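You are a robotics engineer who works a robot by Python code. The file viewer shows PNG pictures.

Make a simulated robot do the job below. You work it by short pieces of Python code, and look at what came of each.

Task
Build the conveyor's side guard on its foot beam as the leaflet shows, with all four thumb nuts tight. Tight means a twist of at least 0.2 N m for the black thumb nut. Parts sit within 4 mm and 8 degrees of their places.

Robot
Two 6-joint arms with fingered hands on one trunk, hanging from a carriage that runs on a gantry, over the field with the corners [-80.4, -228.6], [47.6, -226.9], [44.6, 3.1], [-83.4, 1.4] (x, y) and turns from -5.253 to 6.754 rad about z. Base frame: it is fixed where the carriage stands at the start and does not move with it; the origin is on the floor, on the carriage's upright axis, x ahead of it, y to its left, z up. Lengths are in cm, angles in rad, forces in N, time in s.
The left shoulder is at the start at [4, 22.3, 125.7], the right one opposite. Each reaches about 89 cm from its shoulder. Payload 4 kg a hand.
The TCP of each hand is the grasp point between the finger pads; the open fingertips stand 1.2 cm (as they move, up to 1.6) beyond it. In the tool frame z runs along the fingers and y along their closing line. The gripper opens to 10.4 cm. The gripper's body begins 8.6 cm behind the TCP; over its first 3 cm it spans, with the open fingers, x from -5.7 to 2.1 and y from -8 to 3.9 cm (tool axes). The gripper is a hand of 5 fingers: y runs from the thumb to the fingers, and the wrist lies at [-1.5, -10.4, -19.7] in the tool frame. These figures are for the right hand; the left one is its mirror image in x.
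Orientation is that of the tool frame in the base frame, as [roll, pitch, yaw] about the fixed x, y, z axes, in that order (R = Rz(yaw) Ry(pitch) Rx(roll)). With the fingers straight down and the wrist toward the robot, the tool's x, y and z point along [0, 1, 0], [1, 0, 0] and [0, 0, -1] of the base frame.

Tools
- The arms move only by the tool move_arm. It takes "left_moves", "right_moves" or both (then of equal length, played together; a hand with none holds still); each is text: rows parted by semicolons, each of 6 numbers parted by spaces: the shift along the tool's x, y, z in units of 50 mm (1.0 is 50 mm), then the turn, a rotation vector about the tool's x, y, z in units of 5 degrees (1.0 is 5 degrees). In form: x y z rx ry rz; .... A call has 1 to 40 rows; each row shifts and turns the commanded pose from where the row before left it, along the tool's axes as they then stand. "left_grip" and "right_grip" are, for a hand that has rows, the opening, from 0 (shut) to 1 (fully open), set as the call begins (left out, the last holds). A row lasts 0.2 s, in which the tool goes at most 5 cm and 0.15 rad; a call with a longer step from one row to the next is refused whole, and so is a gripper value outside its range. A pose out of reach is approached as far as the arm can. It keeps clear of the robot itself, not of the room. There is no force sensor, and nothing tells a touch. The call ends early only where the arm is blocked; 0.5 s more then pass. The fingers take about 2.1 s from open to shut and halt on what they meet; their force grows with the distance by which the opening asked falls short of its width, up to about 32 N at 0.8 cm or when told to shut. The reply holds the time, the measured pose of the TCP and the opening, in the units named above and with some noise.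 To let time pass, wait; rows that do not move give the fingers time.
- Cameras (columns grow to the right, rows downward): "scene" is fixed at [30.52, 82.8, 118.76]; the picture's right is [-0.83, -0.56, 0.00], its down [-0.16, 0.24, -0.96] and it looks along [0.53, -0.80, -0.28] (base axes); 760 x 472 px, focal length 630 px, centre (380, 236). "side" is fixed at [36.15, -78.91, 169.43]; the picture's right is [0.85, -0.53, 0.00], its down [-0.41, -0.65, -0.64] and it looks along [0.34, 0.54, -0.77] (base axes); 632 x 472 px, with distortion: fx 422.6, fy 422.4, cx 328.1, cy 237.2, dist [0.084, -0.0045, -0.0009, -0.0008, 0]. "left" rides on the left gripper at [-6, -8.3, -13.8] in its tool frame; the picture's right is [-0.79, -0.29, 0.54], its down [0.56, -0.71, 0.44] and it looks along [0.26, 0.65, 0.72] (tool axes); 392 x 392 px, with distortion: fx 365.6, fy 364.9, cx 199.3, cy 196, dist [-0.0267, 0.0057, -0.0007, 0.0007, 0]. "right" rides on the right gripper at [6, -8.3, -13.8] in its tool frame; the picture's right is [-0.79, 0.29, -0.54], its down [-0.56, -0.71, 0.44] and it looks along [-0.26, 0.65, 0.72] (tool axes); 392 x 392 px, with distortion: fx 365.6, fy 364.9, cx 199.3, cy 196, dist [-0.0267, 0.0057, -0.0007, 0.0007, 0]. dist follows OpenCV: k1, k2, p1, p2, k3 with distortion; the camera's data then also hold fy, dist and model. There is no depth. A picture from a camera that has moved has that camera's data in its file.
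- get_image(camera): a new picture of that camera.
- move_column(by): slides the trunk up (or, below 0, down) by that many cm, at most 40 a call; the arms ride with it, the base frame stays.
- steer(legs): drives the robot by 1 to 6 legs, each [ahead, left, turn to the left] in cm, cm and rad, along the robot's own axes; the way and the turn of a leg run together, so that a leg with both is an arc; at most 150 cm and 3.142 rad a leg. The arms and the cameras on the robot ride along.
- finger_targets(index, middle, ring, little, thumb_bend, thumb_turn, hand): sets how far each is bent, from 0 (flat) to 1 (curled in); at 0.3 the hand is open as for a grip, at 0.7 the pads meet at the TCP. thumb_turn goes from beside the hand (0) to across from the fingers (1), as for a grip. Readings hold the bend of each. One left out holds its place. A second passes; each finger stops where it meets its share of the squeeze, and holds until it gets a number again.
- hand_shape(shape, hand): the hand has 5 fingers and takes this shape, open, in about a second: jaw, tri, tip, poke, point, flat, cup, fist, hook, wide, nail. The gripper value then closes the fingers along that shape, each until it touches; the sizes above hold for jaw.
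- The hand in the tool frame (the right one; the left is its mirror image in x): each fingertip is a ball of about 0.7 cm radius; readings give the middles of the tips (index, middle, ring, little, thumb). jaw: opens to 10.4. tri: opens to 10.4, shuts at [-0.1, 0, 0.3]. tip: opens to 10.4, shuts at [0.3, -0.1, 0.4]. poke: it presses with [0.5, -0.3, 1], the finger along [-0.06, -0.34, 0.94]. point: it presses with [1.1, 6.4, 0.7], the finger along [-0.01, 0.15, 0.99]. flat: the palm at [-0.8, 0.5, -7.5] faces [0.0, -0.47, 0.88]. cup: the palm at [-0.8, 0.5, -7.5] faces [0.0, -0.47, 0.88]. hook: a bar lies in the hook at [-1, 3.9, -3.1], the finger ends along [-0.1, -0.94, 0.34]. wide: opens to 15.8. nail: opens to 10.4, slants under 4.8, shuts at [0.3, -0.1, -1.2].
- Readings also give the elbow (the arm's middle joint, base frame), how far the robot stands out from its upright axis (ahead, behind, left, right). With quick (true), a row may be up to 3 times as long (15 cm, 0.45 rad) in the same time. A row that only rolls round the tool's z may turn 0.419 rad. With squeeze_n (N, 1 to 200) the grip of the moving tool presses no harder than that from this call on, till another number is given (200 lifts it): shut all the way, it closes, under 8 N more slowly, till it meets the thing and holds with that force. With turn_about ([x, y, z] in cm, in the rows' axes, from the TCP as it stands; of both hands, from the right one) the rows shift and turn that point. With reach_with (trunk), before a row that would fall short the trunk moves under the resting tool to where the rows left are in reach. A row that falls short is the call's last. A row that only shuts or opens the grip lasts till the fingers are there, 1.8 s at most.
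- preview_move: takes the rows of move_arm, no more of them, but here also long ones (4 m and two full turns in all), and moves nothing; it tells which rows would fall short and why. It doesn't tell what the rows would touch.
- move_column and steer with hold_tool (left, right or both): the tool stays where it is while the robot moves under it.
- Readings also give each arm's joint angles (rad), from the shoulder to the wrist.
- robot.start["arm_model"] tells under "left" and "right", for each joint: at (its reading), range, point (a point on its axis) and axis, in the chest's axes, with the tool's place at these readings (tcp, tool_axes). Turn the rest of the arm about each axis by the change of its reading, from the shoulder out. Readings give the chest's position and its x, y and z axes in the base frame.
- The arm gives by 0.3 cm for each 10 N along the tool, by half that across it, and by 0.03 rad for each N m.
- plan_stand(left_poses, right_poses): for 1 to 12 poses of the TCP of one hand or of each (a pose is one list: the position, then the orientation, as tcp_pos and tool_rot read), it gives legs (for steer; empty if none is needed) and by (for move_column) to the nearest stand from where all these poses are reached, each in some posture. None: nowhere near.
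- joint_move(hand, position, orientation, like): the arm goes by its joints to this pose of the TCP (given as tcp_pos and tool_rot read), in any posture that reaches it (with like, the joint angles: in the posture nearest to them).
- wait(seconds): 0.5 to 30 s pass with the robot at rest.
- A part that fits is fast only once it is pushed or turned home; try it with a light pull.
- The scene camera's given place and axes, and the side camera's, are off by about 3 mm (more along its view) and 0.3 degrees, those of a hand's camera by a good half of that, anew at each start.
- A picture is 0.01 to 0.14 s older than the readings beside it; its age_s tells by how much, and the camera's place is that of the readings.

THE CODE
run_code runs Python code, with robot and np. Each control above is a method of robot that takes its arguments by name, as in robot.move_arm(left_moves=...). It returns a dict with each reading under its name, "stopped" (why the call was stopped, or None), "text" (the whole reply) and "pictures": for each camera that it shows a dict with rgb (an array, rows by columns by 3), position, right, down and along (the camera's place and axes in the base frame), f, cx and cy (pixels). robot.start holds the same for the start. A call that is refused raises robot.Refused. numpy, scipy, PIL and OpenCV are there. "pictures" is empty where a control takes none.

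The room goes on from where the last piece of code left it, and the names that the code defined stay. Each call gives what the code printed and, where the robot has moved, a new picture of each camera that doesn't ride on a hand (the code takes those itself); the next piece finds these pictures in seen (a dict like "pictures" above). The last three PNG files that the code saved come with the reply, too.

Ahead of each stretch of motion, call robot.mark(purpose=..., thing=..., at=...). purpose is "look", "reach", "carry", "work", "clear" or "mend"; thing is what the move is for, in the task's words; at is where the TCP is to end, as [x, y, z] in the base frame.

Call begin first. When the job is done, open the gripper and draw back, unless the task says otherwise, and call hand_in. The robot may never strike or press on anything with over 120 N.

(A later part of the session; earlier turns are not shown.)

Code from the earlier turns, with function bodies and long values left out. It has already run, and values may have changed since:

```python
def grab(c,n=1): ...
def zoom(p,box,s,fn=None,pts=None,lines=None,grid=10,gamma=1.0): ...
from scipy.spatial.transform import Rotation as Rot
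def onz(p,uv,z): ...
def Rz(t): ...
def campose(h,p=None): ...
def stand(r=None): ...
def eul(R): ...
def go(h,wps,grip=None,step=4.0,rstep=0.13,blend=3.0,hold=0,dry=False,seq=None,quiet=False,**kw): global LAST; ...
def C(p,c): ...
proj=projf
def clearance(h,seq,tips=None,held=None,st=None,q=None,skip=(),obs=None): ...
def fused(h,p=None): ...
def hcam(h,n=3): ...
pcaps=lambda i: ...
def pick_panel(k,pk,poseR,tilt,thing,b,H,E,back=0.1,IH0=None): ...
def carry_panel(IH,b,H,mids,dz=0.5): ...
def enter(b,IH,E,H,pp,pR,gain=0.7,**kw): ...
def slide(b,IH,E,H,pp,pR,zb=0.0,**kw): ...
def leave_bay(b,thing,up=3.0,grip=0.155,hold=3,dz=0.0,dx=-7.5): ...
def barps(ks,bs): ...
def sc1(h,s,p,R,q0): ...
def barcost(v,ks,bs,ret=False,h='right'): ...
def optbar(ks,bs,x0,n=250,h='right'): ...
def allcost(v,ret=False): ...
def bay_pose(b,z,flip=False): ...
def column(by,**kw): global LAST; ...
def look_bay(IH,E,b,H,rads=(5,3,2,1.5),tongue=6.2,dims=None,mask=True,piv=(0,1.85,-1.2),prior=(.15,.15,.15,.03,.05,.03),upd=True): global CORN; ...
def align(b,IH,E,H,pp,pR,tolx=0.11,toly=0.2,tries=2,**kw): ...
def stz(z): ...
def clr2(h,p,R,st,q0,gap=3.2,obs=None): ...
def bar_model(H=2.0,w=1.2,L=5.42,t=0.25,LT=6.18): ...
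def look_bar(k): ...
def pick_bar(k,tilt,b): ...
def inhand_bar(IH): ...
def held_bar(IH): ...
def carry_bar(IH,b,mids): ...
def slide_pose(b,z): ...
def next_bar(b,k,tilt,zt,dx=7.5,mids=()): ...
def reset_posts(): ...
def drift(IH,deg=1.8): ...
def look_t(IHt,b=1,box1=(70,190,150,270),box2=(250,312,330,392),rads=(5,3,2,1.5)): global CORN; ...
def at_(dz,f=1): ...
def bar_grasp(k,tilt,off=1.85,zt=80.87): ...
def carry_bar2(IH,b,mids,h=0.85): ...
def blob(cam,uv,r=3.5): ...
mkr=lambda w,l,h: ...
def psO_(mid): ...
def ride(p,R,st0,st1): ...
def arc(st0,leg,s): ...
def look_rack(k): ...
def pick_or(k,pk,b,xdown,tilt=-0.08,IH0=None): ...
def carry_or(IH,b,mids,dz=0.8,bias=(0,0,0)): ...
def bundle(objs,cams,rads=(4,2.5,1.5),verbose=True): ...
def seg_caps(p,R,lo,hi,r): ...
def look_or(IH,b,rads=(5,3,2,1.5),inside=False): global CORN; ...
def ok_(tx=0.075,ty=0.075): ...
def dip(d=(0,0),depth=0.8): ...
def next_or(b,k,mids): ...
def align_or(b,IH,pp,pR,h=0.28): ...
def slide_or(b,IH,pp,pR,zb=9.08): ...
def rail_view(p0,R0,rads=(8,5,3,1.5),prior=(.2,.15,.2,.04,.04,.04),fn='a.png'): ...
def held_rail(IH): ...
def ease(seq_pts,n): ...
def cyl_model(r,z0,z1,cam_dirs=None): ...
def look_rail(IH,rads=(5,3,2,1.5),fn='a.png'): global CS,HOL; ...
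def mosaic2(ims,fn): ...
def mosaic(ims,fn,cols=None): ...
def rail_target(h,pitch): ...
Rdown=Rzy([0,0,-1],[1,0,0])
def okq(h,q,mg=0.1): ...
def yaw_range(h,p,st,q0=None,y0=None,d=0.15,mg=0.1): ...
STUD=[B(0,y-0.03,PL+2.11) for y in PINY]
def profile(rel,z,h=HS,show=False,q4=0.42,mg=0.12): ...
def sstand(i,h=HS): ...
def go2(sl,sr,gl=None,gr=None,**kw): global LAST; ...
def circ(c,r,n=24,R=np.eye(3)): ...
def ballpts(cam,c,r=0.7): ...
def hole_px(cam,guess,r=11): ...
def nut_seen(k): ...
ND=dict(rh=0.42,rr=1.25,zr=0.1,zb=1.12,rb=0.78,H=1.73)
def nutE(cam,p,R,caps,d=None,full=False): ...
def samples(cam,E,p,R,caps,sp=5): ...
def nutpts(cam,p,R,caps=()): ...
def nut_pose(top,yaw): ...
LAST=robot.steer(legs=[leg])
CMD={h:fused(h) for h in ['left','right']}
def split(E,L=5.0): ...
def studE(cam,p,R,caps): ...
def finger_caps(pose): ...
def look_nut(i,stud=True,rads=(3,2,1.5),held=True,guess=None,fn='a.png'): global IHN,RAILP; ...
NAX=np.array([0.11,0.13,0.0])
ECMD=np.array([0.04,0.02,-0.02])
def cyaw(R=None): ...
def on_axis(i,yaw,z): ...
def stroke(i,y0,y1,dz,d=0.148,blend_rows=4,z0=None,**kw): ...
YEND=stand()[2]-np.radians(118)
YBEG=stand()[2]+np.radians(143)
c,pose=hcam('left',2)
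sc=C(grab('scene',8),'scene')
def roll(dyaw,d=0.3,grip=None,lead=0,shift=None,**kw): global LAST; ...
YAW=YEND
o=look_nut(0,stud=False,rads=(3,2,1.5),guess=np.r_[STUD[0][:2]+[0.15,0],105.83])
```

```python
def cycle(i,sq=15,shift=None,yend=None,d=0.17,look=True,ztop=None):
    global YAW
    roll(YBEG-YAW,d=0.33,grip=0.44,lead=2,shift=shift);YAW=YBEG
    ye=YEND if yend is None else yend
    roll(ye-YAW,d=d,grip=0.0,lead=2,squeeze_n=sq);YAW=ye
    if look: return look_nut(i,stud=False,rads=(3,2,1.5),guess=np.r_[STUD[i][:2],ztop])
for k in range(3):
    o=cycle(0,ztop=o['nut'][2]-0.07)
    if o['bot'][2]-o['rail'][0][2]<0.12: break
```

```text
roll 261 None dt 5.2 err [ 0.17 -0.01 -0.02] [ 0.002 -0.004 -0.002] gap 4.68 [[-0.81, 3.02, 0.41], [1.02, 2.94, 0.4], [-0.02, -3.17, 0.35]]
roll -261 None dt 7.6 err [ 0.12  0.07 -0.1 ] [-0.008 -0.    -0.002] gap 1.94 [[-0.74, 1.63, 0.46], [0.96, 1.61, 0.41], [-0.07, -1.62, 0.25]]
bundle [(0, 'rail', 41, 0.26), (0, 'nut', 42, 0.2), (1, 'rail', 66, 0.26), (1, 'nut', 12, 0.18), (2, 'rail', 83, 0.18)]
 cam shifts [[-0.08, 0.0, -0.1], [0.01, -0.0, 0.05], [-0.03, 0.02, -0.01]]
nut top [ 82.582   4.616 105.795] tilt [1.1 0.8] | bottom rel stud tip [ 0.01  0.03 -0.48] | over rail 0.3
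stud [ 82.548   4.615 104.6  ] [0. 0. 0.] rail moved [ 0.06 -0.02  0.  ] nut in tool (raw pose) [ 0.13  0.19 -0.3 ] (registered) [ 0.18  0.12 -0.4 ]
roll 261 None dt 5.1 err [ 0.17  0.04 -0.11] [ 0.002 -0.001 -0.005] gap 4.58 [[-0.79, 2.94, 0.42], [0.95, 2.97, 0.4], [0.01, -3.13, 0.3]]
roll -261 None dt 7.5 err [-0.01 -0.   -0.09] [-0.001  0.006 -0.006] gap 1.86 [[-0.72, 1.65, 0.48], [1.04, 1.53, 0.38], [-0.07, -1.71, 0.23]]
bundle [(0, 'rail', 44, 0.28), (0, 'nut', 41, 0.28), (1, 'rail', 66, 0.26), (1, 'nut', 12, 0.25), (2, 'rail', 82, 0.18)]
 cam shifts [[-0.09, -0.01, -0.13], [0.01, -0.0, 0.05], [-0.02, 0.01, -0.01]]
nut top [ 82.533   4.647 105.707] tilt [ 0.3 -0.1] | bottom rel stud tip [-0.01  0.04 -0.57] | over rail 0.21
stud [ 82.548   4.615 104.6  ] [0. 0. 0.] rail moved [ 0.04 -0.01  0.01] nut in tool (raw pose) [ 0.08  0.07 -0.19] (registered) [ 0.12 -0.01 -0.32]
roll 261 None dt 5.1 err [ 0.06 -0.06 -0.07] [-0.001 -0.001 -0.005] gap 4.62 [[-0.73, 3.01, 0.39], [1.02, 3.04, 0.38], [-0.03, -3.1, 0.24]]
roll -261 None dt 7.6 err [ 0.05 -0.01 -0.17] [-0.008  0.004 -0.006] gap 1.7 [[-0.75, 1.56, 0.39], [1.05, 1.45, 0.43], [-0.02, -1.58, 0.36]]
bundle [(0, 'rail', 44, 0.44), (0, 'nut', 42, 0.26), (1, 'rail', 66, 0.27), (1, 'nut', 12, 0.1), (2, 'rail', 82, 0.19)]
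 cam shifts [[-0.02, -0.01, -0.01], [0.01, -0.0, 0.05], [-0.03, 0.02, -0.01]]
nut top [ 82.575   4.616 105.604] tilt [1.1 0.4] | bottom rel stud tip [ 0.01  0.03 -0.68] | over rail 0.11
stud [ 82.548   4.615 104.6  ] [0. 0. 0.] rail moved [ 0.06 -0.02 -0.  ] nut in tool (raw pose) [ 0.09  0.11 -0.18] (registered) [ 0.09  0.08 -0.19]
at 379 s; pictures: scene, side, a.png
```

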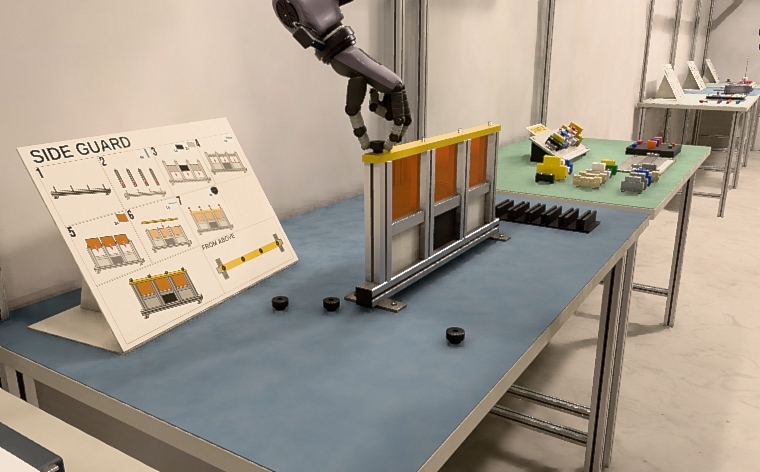

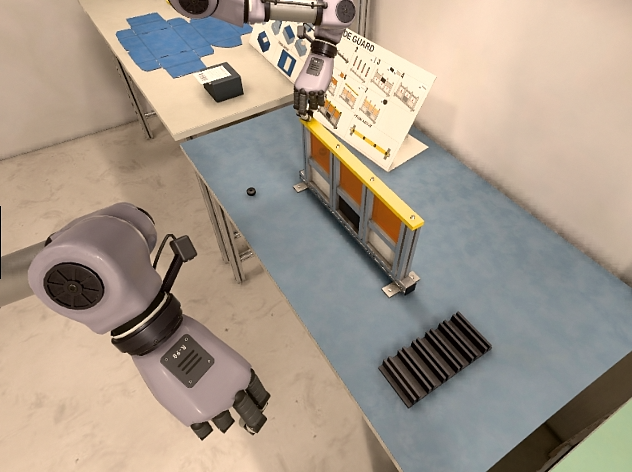

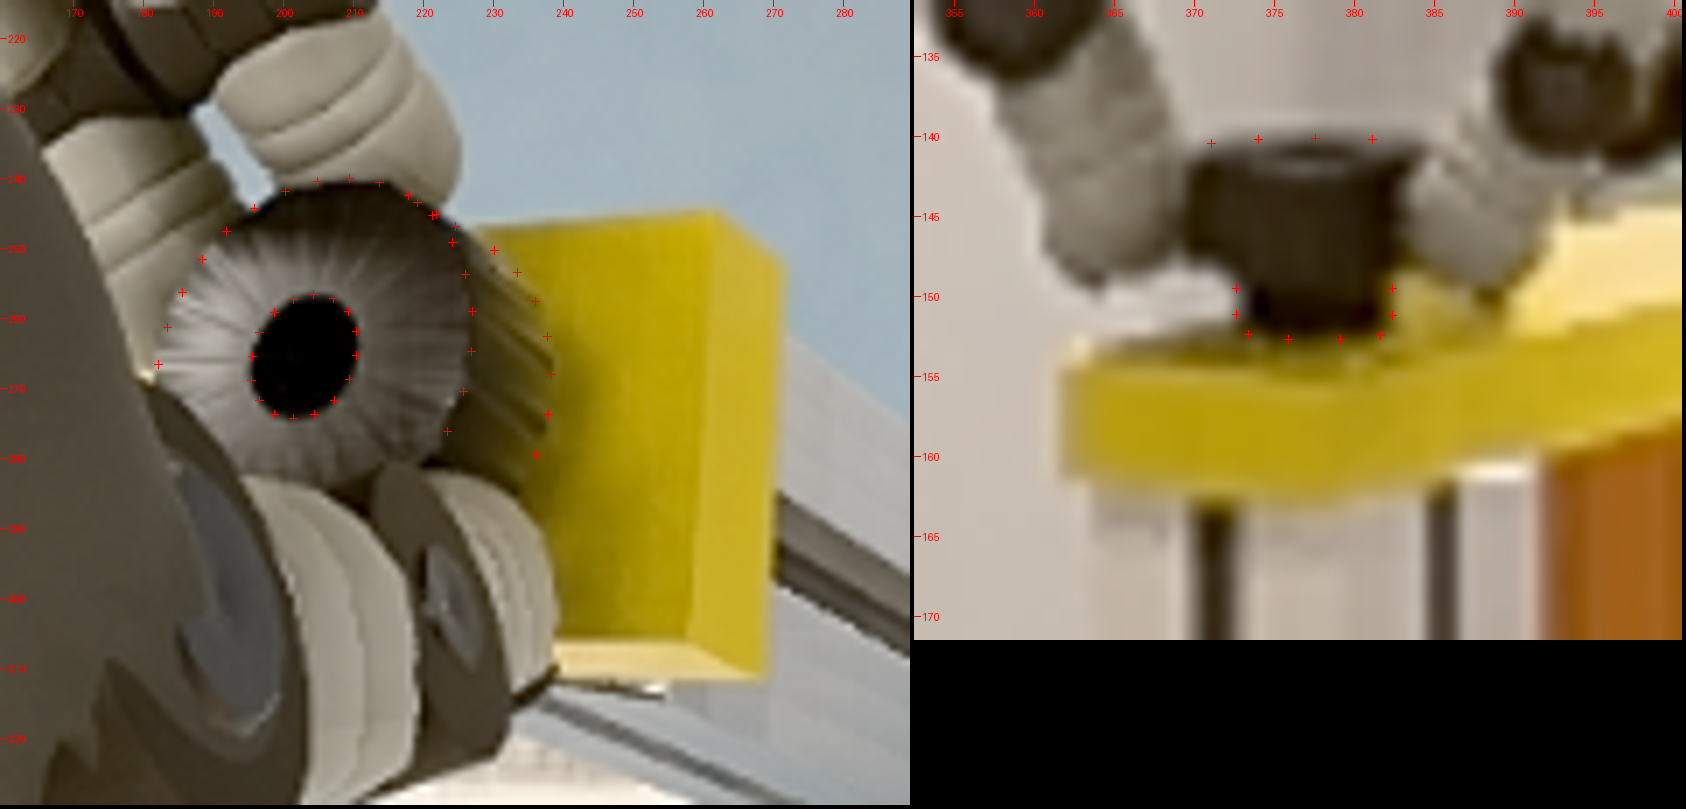

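```python
import inspect
print(ND)
robot.mark(purpose='work',thing='thumb nut',at=[82.55,4.6,105.4])
o=cycle(0,sq=30,shift=(-0.05,0,-0.1),ztop=105.51)
print(LAST['left_tool_rot'],LAST['left_joint angles'],LAST['left_bend'])
```

```text
{'rh': 0.43, 'rr': 1.278, 'zr': np.float64(0.05342392943722298), 'zb': 1.09, 'rb': 0.73, 'H': 1.68}
roll 261 None dt 5.2 err [0.22 0.01 0.07] [-0.002 -0.002 -0.007] gap 4.56 [[-0.78, 3.0, 0.44], [1.02, 3.02, 0.38], [-0.04, -3.12, 0.33]]
roll -261 None dt 7.7 err [ 0.13  0.11 -0.12] [-0.001  0.001 -0.008] gap 1.23 [[-0.58, 1.04, 0.24], [1.06, 1.1, 0.33], [0.12, -1.17, 0.08]]
bundle [(0, 'rail', 42, 0.23), (0, 'nut', 43, 0.31), (1, 'rail', 68, 0.3), (1, 'nut', 9, 0.11), (2, 'rail', 84, 0.16)]
 cam shifts [[-0.11, -0.06, -0.05], [0.03, 0.01, 0.04], [-0.01, 0.01, -0.01]]
nut top [ 82.519   4.595 105.529] tilt [ 0.8 -0.3] | bottom rel stud tip [-0.02  0.   -0.75] | over rail 0.03
stud [ 82.548   4.615 104.6  ] [0. 0. 0.] rail moved [ 0.   -0.01 -0.  ] nut in tool (raw pose) [ 0.17  0.24 -0.15] (registered) [ 0.17  0.12 -0.2 ]
[3.139, -0.001, -1.052] [0.628, 0.312, 0.0, 0.747, 0.74, -1.836, -2.274] [0.68, 0.68, 1.0, 1.0, 0.63, 1.0]
at 392 s; pictures: scene, side, a.png
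```

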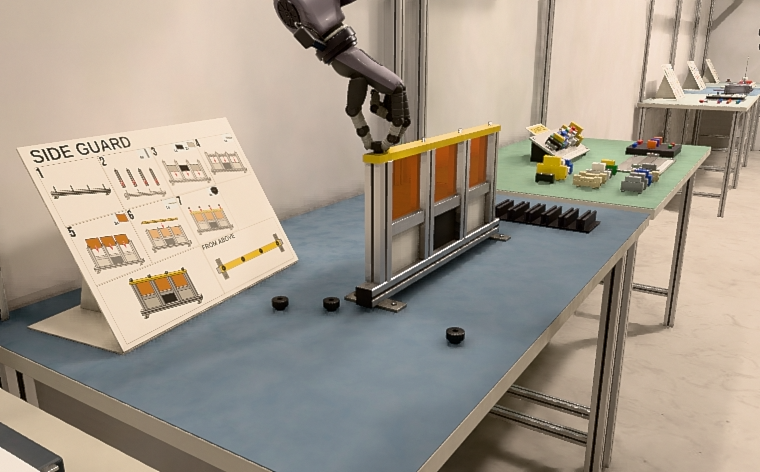

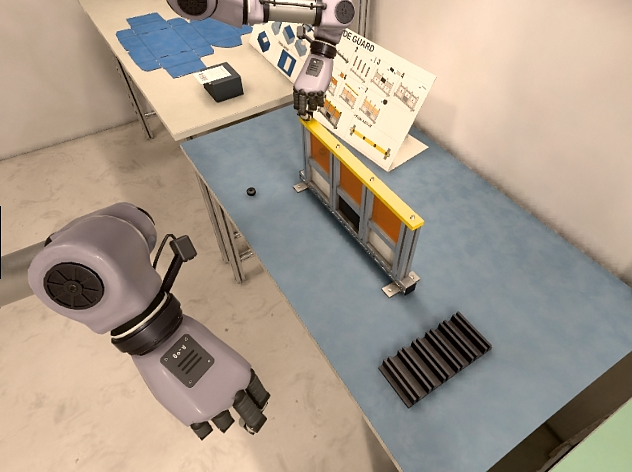

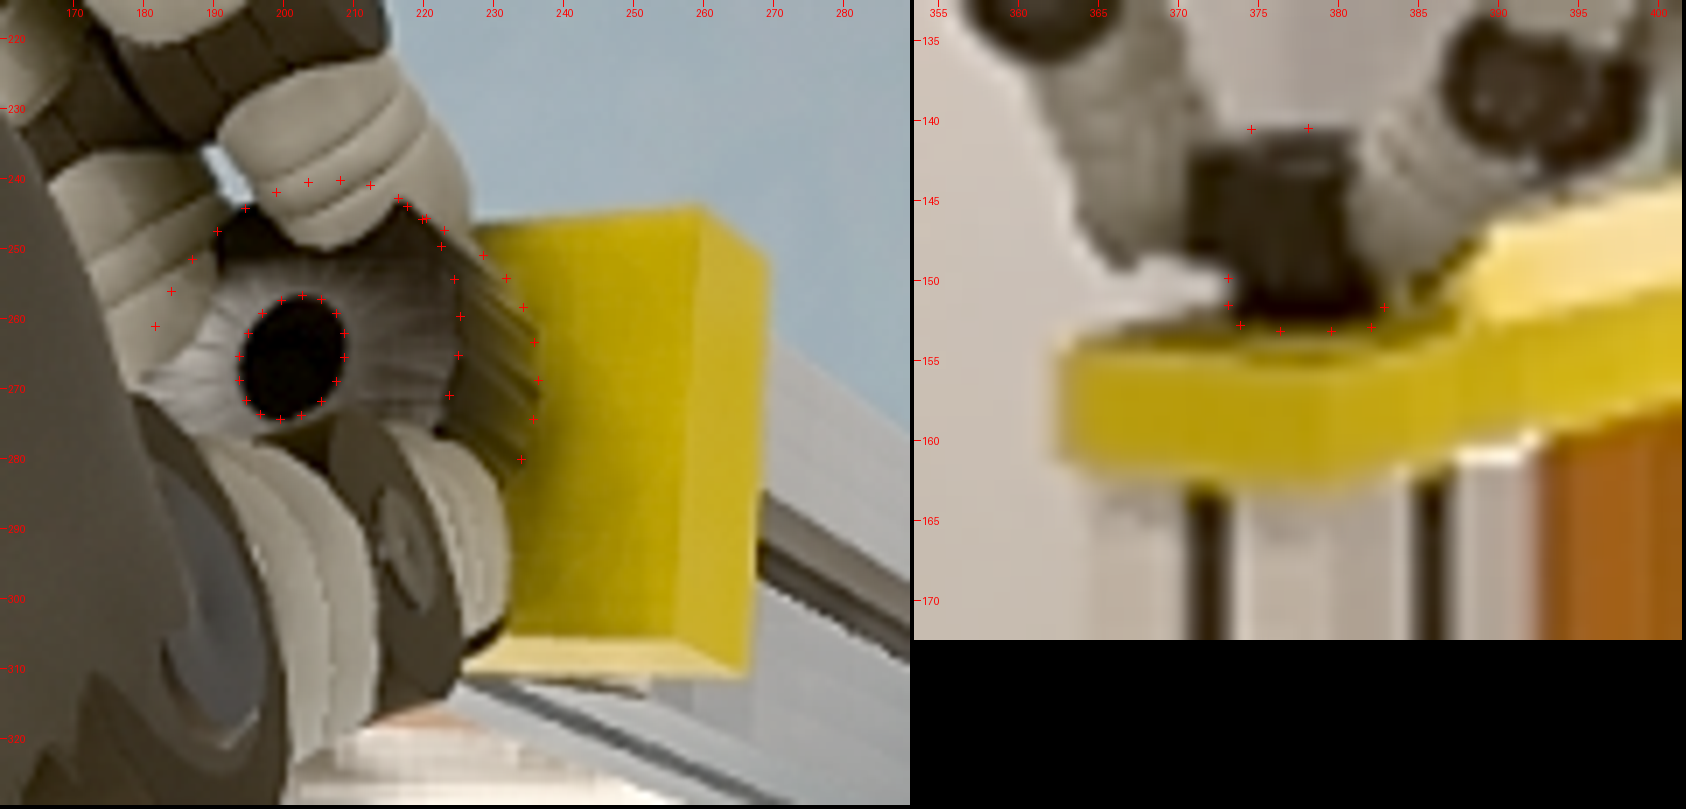

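```python
SN=[]
def snap():
    c,pose=hcam('left',4)
    ys=[]
    for k in range(6):
        r=robot.get_image(camera='left');ys.append(r['left_tool_rot'][2] if 'left_tool_rot' in r else np.nan)
    SN.append((c,pose,YAW,np.mean(ys),LAST['left_joint angles'],LAST['left_fingertips']))
    print('yaw cmd %.4f'%YAW,'meas-cmd %.4f'%(((np.mean(ys)-np.pi/2-YAW+np.pi)%(2*np.pi))-np.pi),'sd %.4f'%np.std(ys),LAST['left_joint angles'])
snap()
```

```text
yaw cmd -2.6153 meas-cmd nan sd nan [0.628, 0.312, 0.0, 0.747, 0.74, -1.836, -2.274]
at 392 s; pictures: none, as the robot has not moved
```

```python
SN=[]
def snap():
    c,pose=hcam('left',4);ys=[]
    for k in range(8):
        p=robot.get_image(camera='left')['pictures']['left'];ys.append(Rot.from_matrix(campose('left',p)[1]@CMD['left'][1].T).as_rotvec()[2])
    SN.append((c,pose,YAW));print('yaw cmd %.3f'%YAW,'meas-cmd %.4f'%np.mean(ys),'sd %.4f'%np.std(ys),'j7',LAST['left_joint angles'][6],LAST['left_bend'])
def show_sn(ks,fn='a.png'):
    mosaic([zoom(SN[k][0],(172,232,247,302),9,None,gamma=.55) for k in ks],fn,min(3,len(ks)))
snap()
robot.mark(purpose='work',thing='thumb nut',at=[82.55,4.6,105.4])
roll(YBEG-YAW,d=0.33,grip=0.44,lead=2);YAW=YBEG
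roll(-0.5,d=0.17,grip=0.0,lead=2,squeeze_n=30);YAW-=0.5;snap()
roll(-1.5,d=0.17);YAW-=1.5;snap()
show_sn([0,1,2])
```

```text
yaw cmd -2.615 meas-cmd -0.0090 sd 0.0000 j7 -2.274 [0.68, 0.68, 1.0, 1.0, 0.63, 1.0]
roll 261 None dt 5.1 err [ 0.05  0.03 -0.02] [-0.002 -0.001 -0.004] gap 4.55 [[-0.78, 2.99, 0.39], [0.98, 3.01, 0.49], [-0.04, -3.08, 0.27]]
roll -29 None dt 3.1 err [ 0.06  0.06 -0.03] [-0.003  0.003 -0.006] gap 1.2 [[-0.7, 1.47, 0.34], [1.0, 1.02, 0.33], [-0.11, -1.13, 0.09]]
yaw cmd 1.440 meas-cmd -0.0065 sd 0.0000 j7 2.005 [0.66, 0.68, 1.0, 1.0, 0.64, 1.0]
roll -86 None dt 2.4 err [-0.03  0.32 -0.1 ] [ 0.008 -0.002  0.002] gap 1.18 [[-0.71, 1.64, 0.45], [0.96, 0.98, 0.31], [-0.64, -0.93, 0.08]]
yaw cmd -0.060 meas-cmd 0.0034 sd 0.0000 j7 0.609 [0.64, 0.69, 1.0, 1.0, 0.65, 0.98]
at 402 s; pictures: scene, side
```

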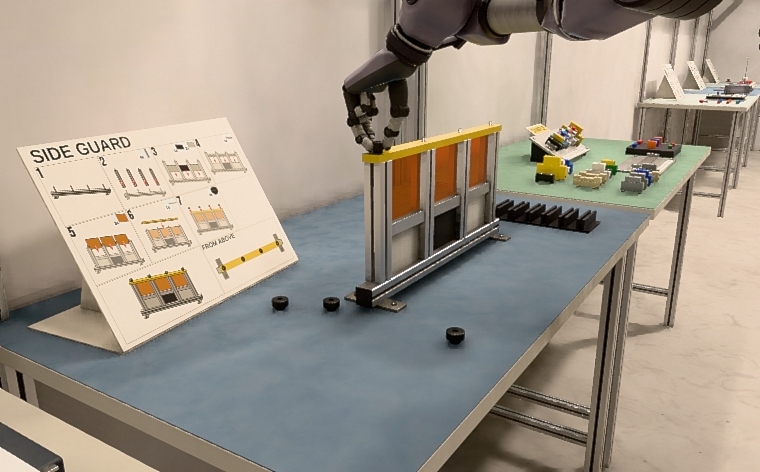

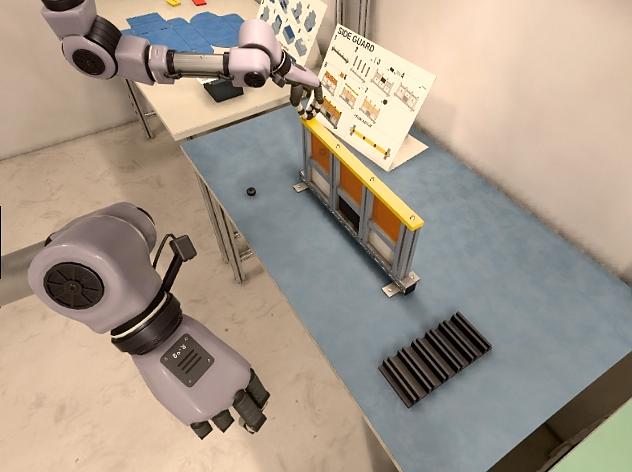

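```python
show_sn([0,1,2],'b.png')
o=look_nut(0,stud=False,rads=(3,2,1.5),guess=np.r_[STUD[0][:2],105.5])
```

```text
bundle [(0, 'rail', 110, 0.13), (0, 'nut', 44, 0.38), (1, 'rail', 67, 0.27), (1, 'nut', 10, 0.33), (2, 'rail', 84, 0.18)]
 cam shifts [[0.03, -0.0, -0.16], [0.03, 0.01, 0.02], [-0.04, 0.03, -0.02]]
nut top [ 82.686   4.596 105.445] tilt [-1.9 -1.3] | bottom rel stud tip [ 0.18 -0.07 -0.83] | over rail -0.05
stud [ 82.548   4.615 104.6  ] [0. 0. 0.] rail moved [ 0.13 -0.04  0.02] nut in tool (raw pose) [-0.19  0.4  -0.05] (registered) [-0.19  0.38 -0.21]
at 402 s; pictures: a.png
```

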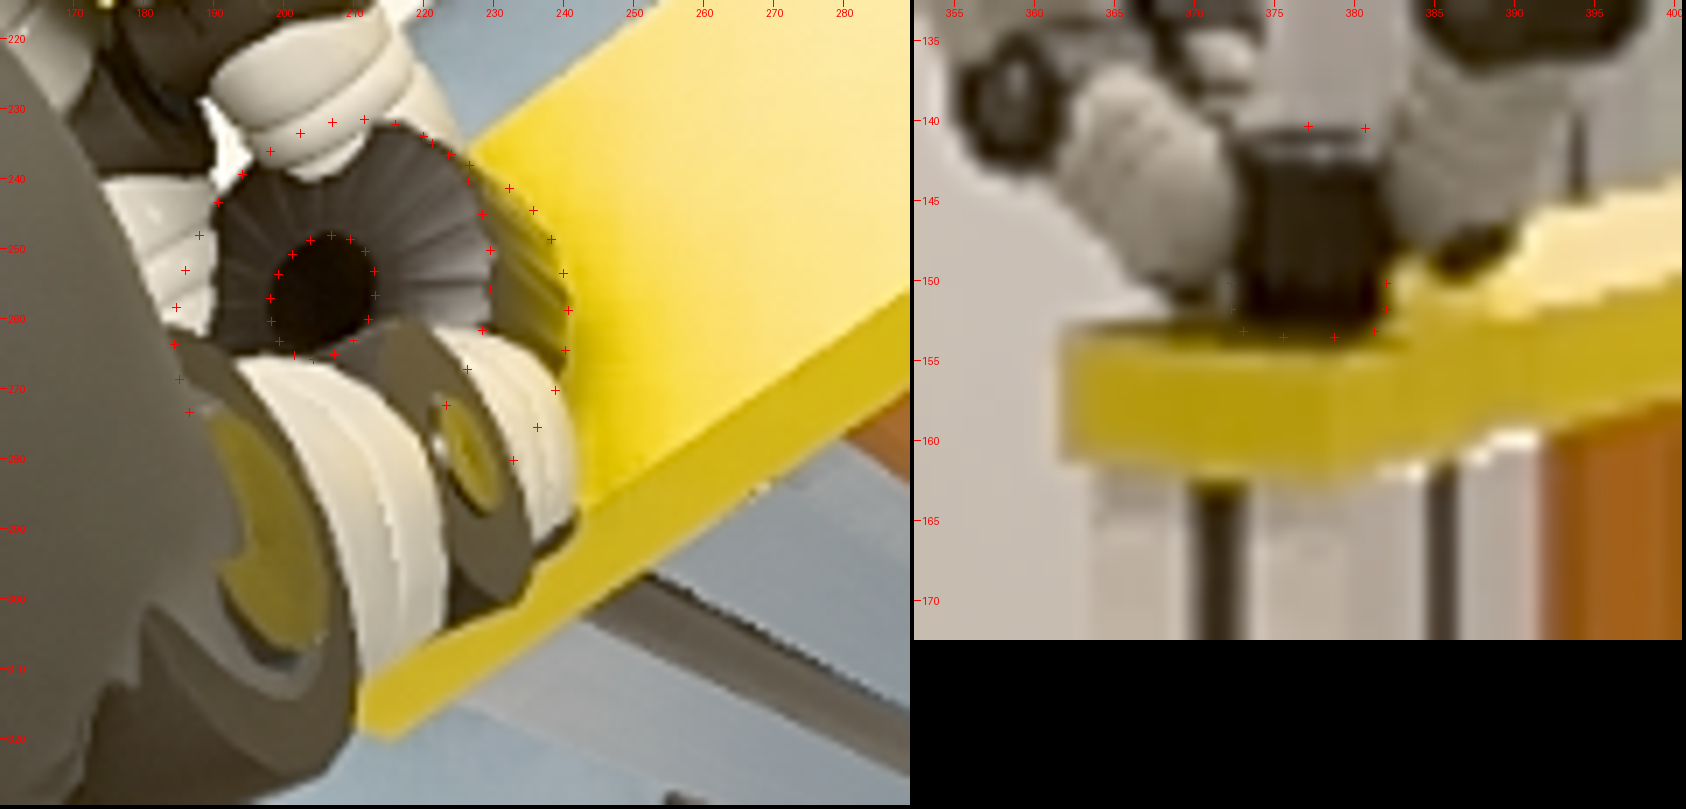

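```python
roll(-0.35,d=0.12);YAW-=0.35;snap()
ims=[zoom(SN[k][0],(172,222,252,292),8,None,gamma=.55) for k in (1,2,3)]
from PIL import Image
W=sum(i.width for i in ims);M=Image.new('RGB',(W,ims[0].height));x=0
for i in ims: M.paste(i,(x,0));x+=i.width
M.save('a.png')
```

```text
roll -20 None dt 1.3 err [ 0.13  0.37 -0.08] [ 0.008 -0.006  0.008] gap 1.18 [[-0.75, 1.58, 0.23], [0.96, 0.98, 0.31], [-0.64, -0.93, 0.08]]
yaw cmd -0.410 meas-cmd 0.0087 sd 0.0000 j7 0.209 [0.64, 0.69, 1.0, 1.0, 0.65, 0.98]
at 404 s; pictures: scene, side, a.png
```

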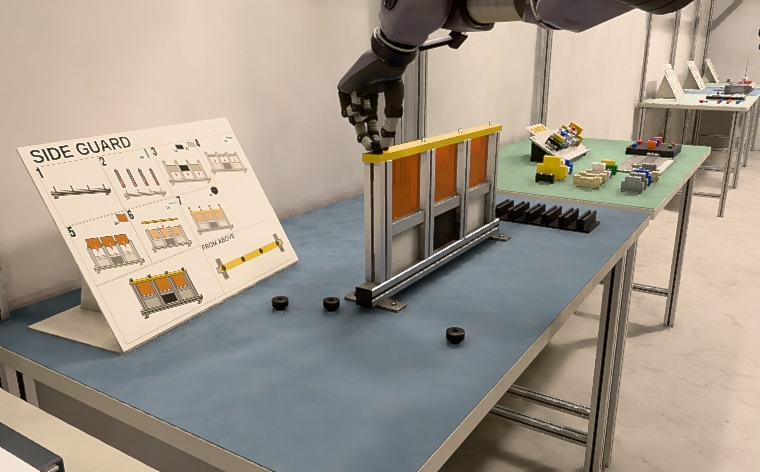

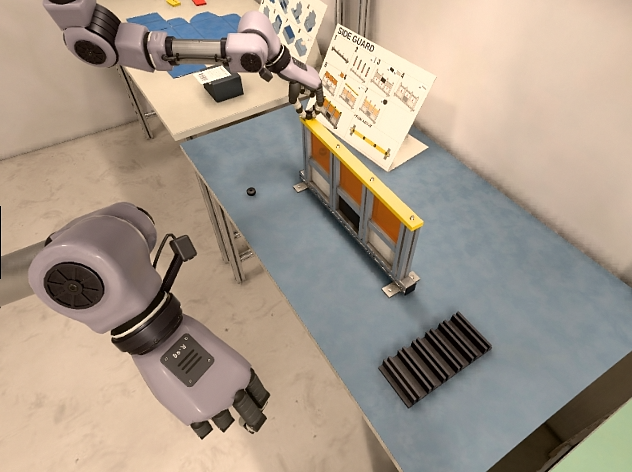

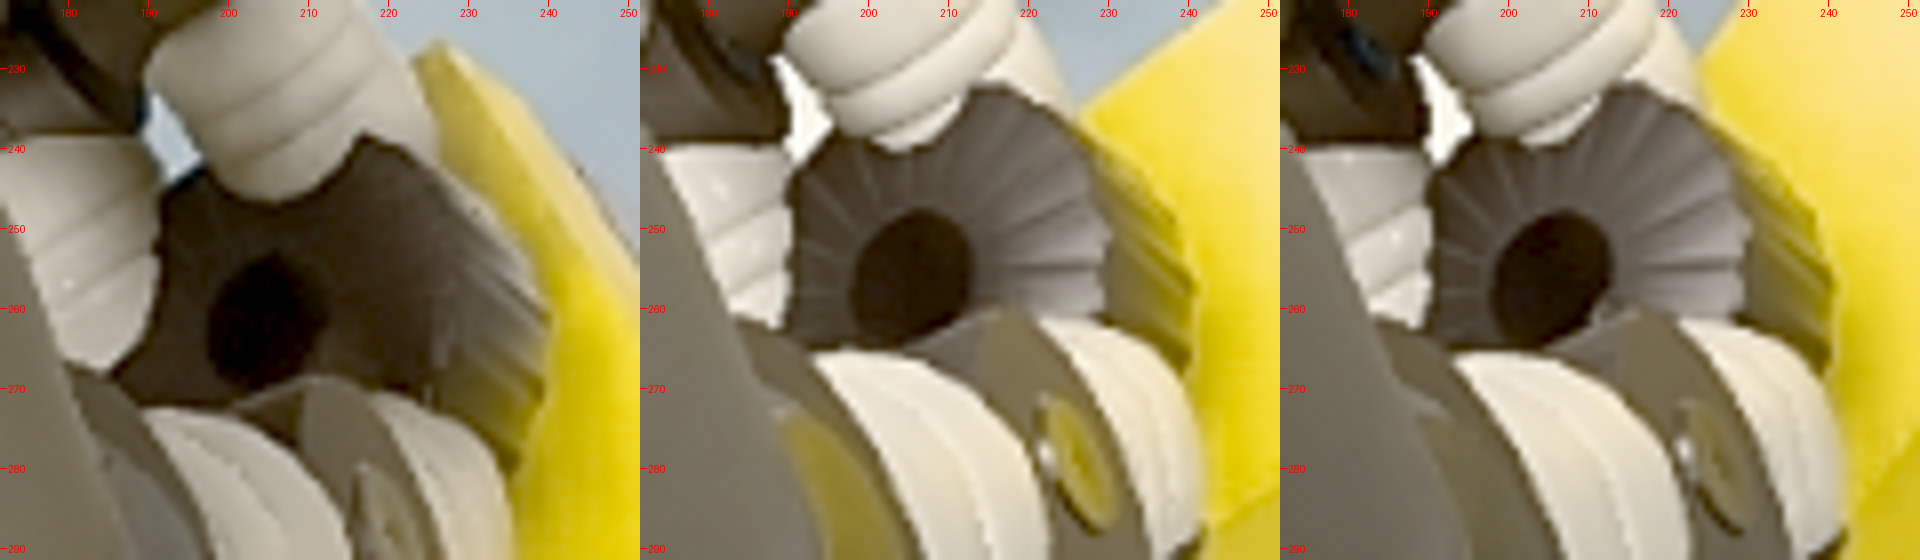

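```python
from scipy.ndimage import map_coordinates,gaussian_filter1d
def unwrap(k,zt=None):
    c,(tp,tR),yaw=SN[k]
    uv,a=hole_px(c,(205,257));p=onz(c,uv,105.5 if zt is None else zt)
    th=np.radians(np.arange(0,360,1.0));g=c['rgb'].astype(float).mean(2);out=[]
    for r in np.linspace(0.65,1.15,12):
        P=p+np.c_[r*np.cos(th+yaw),r*np.sin(th+yaw),0*th];u=proj(c,P);out.append(map_coordinates(g,[u[:,1],u[:,0]],order=3))
    return np.array(out),uv
U=[unwrap(k) for k in (2,3)]
im=np.vstack([np.vstack([u,np.zeros((1,360))]) for u,_ in U]);print([u[1] for u in U])
Image.fromarray((255*np.clip(im/140,0,1)**.7).astype(np.uint8)).resize((1800,520),Image.BICUBIC).save('a.png')
for u,_ in U:
    s=np.log(u[4:].mean(0));s=s-gaussian_filter1d(s,8,mode='wrap')
    mins=[t for t in range(360) if s[t]<s[t-1] and s[t]<s[(t+1)%360] and s[t]<-0.02];print(mins)
```

```text
[array([205.399, 256.463]), array([205.042, 256.651])]
[7, 17, 31, 53, 78, 91, 113, 120, 126, 137, 141, 192, 217, 241, 256, 261, 276, 281, 295, 318, 358]
[7, 17, 31, 53, 78, 121, 127, 131, 138, 194, 218, 243, 262, 277, 296, 309, 318, 355]
at 404 s; pictures: a.png
```

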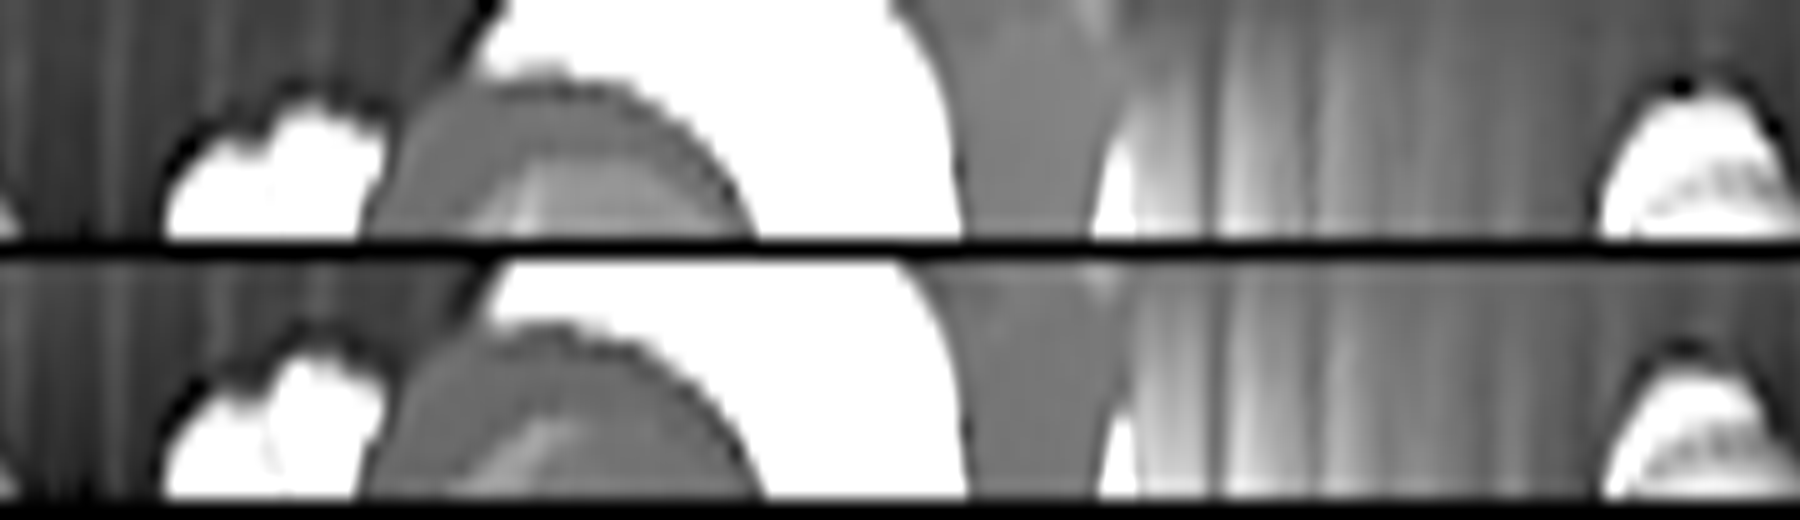

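```python
roll(-0.17,d=0.12);YAW-=0.17;snap()
U=[unwrap(k) for k in (2,3,4)]
im=np.vstack([np.vstack([u,np.zeros((1,360))]) for u,_ in U]);print([u[1] for u in U])
Image.fromarray((255*np.clip(im/140,0,1)**.7).astype(np.uint8)).resize((1800,600),Image.BICUBIC).save('a.png')
```

```text
roll -10 None dt 1.2 err [0.59 0.03 0.25] [-0.003 -0.01  -0.012] gap 0.54 [[-0.68, 0.81, 0.15], [1.04, 0.57, 0.26], [1.04, 0.25, -0.44]]
yaw cmd -0.580 meas-cmd -0.0127 sd 0.0000 j7 -0.019 [0.71, 0.71, 1.0, 1.0, 0.69, 1.0]
[array([205.399, 256.463]), array([205.042, 256.651]), array([205.868, 267.992])]
at 405 s; pictures: scene, side, a.png
```

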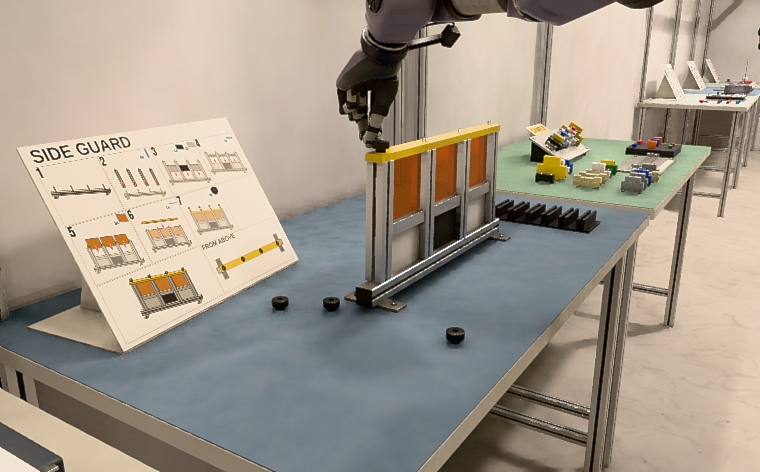

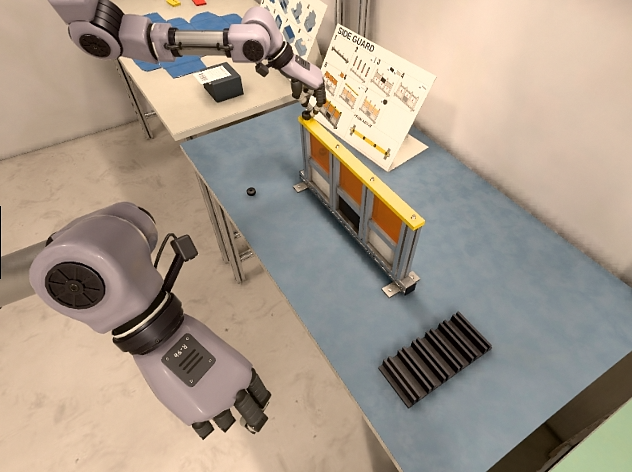

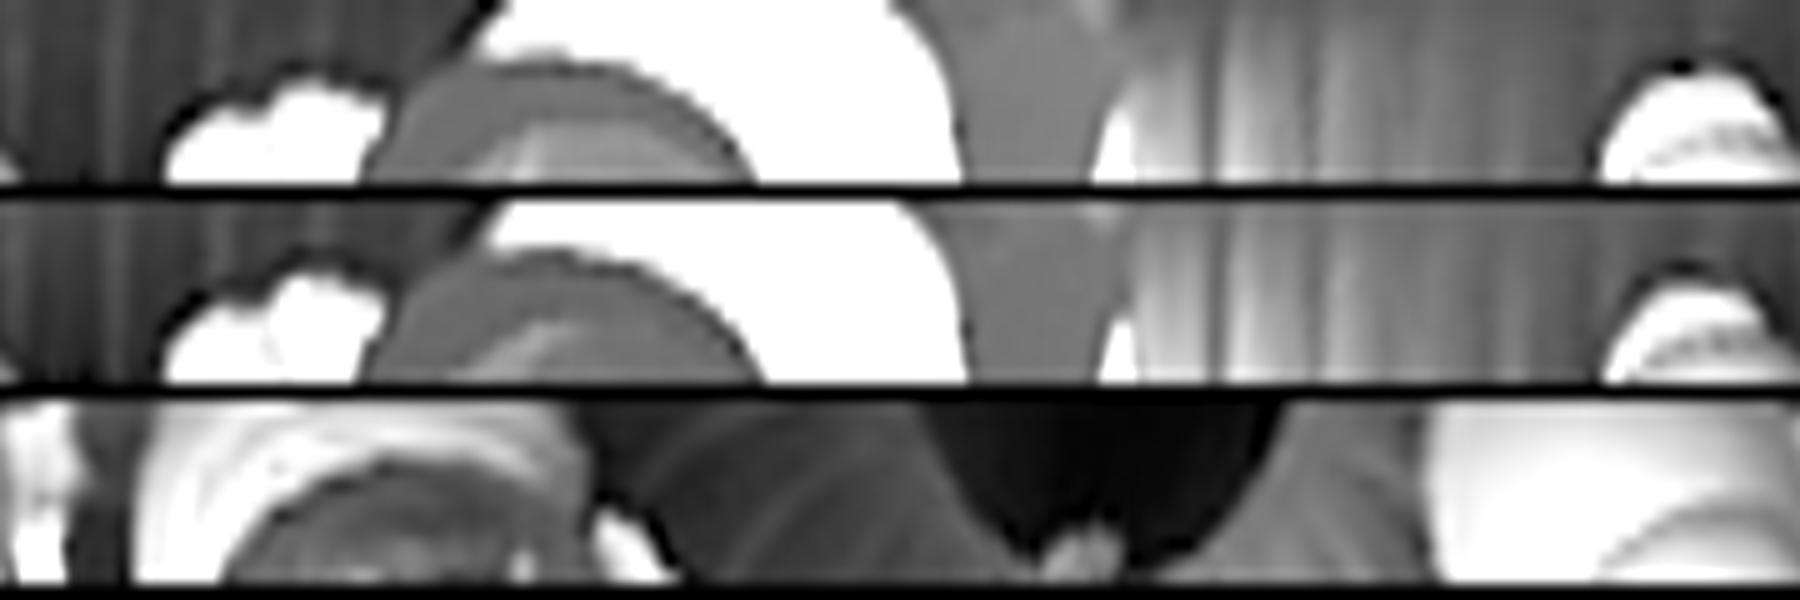

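```python
c0,_=hcam('left',3)
robot.mark(purpose='mend',thing='thumb nut',at=[82.55,4.6,105.4])
go('left',None,grip=0.44,hold=3,quiet=True)
print(LAST['left_fingertips'])
o=look_nut(0,stud=False,rads=(4,3,2,1.5),guess=np.r_[STUD[0][:2],105.5],held=False)
zoom(c0,(140,200,290,330),6,'b.png',gamma=.7)
```

```text
left t 406.7 at [ 82.2    4.54 105.49] err [-0.09 -0.03 -0.01] rot err [-0.007  0.005 -0.011] gap 4.66 bend [0.52, 0.52, 0.95, 0.96, 0.52, 1.0] chest z 160.7
[[-0.8, 3.01, 0.41], [1.09, 3.02, 0.4], [2.62, -0.73, -5.6], [4.19, -1.06, -6.24], [-0.03, -3.06, 0.31]]
bundle [(0, 'rail', 176, 0.13), (0, 'nut', 44, 0.24), (1, 'rail', 64, 0.29), (1, 'nut', 16, 0.14), (2, 'rail', 85, 0.2)]
 cam shifts [[0.07, 0.04, -0.14], [0.02, 0.01, 0.05], [-0.02, 0.03, 0.0]]
nut top [ 82.526   4.624 105.525] tilt [-0.7  0.3] | bottom rel stud tip [-0.03 -0.01 -0.75] | over rail 0.03
stud [ 82.548   4.615 104.6  ] [0. 0. 0.] rail moved [ 0.01 -0.05  0.  ] nut in tool (raw pose) [0.17 0.12 0.  ] (registered) [ 0.09  0.09 -0.14]
at 407 s; pictures: scene, side, a.png, b.png
```

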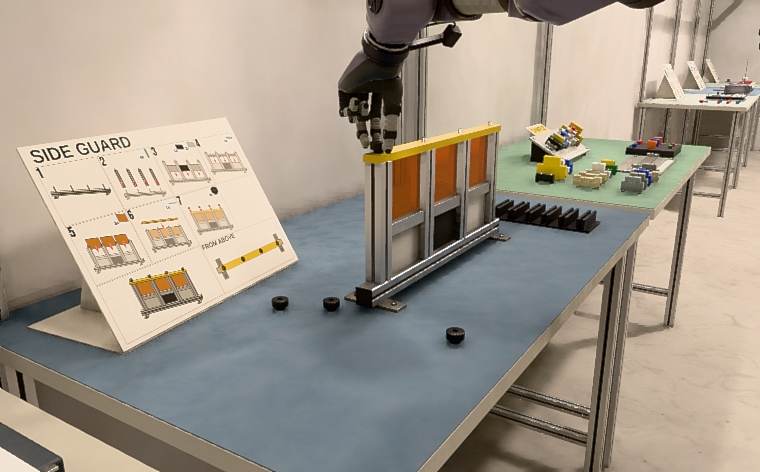

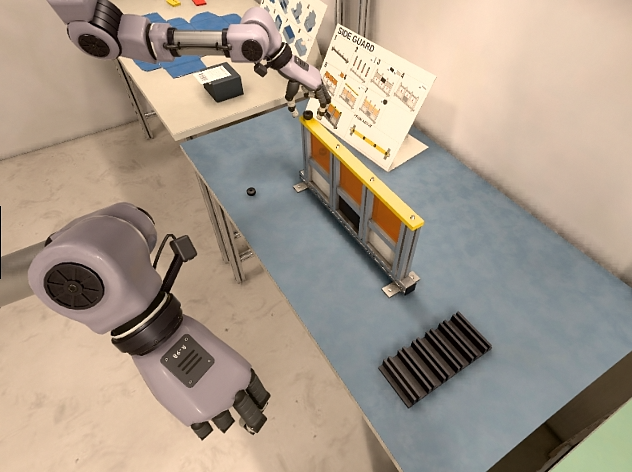

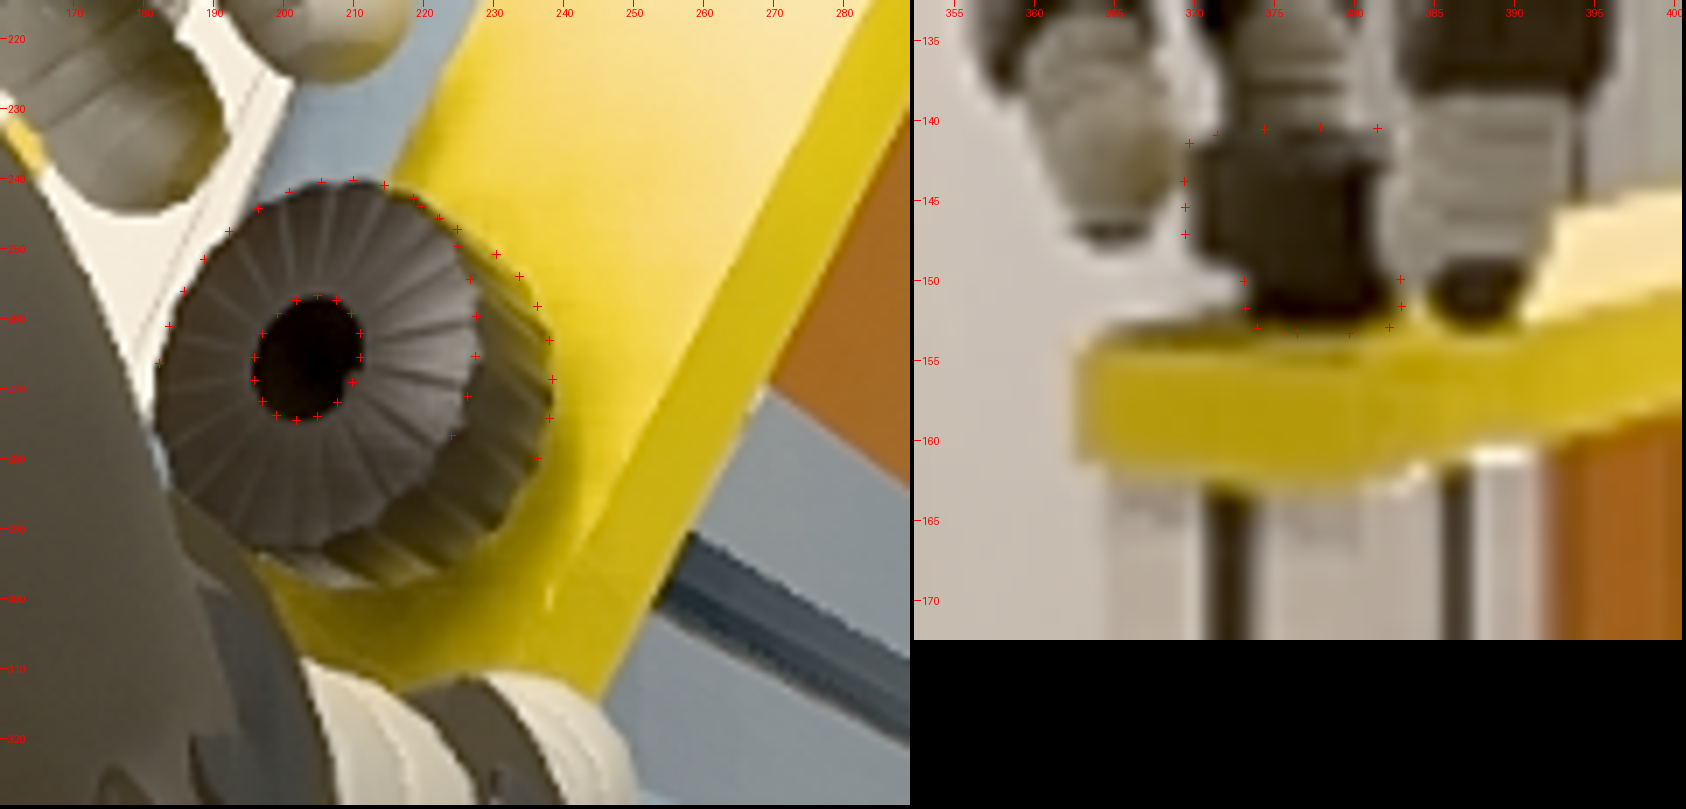

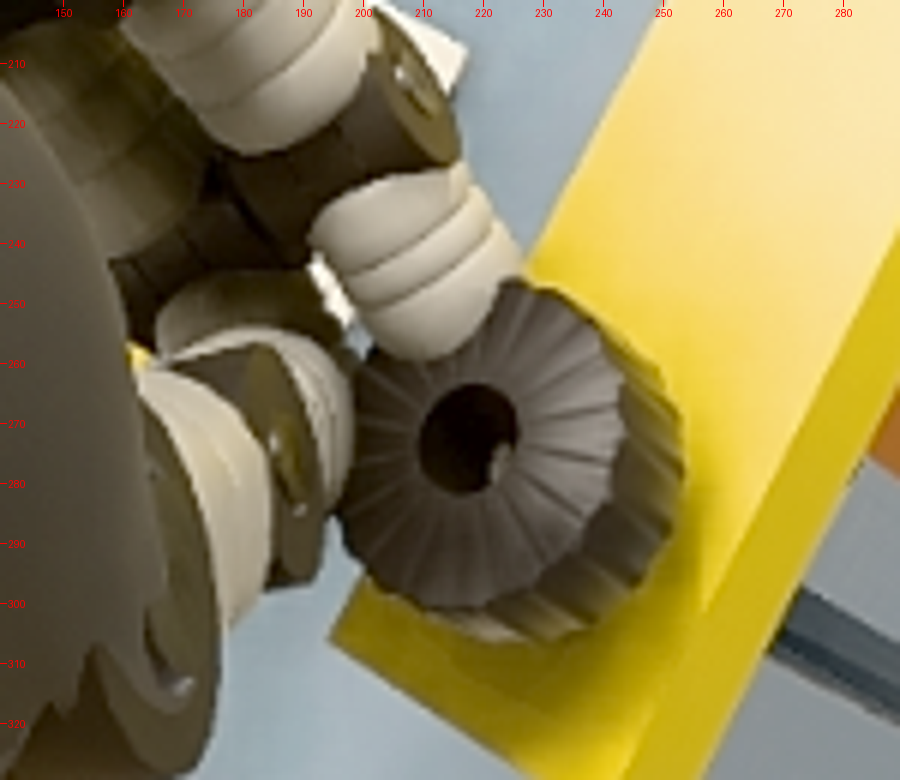

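```python
snap()
from scipy.ndimage import median_filter
def unwrapw(c,g0=None,zt=105.52):
    uv,a=hole_px(c,g0 if g0 is not None else proj(c,[np.r_[STUD[0][:2],zt]])[0]);p=onz(c,uv,zt)
    th=np.radians(np.arange(0,360,1.0));g=c['rgb'].astype(float).mean(2);out=[]
    for r in np.linspace(0.7,1.15,10):
        P=p+np.c_[r*np.cos(th),r*np.sin(th),0*th];u=proj(c,P);out.append(map_coordinates(g,[u[:,1],u[:,0]],order=3))
    return np.array(out),uv
L=[(SN[0][0],(201,265)),(SN[1][0],(205,261)),(SN[2][0],(205,257)),(SN[3][0],(205,257)),(c0,(217,272)),(SN[5][0],(203,265))]
rows=[]
for c,g0 in L:
    u,uv=unwrapw(c,g0);l=np.log(u+3);h=l-median_filter(l,(1,21),mode='wrap');rows+=[np.clip(0.5+h*3,0,1),np.zeros((1,360))];print(uv)
im=Image.fromarray((255*np.vstack(rows)).astype(np.uint8)).resize((1800,660),Image.BICUBIC).convert('RGB')
from PIL import ImageDraw
d=ImageDraw.Draw(im)
for t in range(0,360,20):
    for k in range(7): d.line([(t*5+2,k*110-12),(t*5+2,k*110+2)],fill=(255,0,0))
    d.text((t*5+4,0),str(t),fill=(255,0,0))
im.save('a.png');print([round(np.degrees(s[2]),1) for s in SN])
```

```text
yaw cmd -0.580 meas-cmd -0.0107 sd 0.0000 j7 -0.016 [0.52, 0.52, 0.95, 0.96, 0.52, 1.0]
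[201.56  266.312]
code196:12: RuntimeWarning: invalid value encountered in log
  u,uv=unwrapw(c,g0);l=np.log(u+3);h=l-median_filter(l,(1,21),mode='wrap');rows+=[np.clip(0.5+h*3,0,1),np.zeros((1,360))];print(uv)
[204.521 261.748]
[205.399 256.463]
[205.042 256.651]
[217.049 272.398]
[203.477 265.811]
code196:13: RuntimeWarning: invalid value encountered in cast
  im=Image.fromarray((255*np.vstack(rows)).astype(np.uint8)).resize((1800,660),Image.BICUBIC).convert('RGB')
[np.float64(-149.8), np.float64(82.5), np.float64(-3.4), np.float64(-23.5), np.float64(-33.2), np.float64(-33.2)]
at 407 s; pictures: a.png
```

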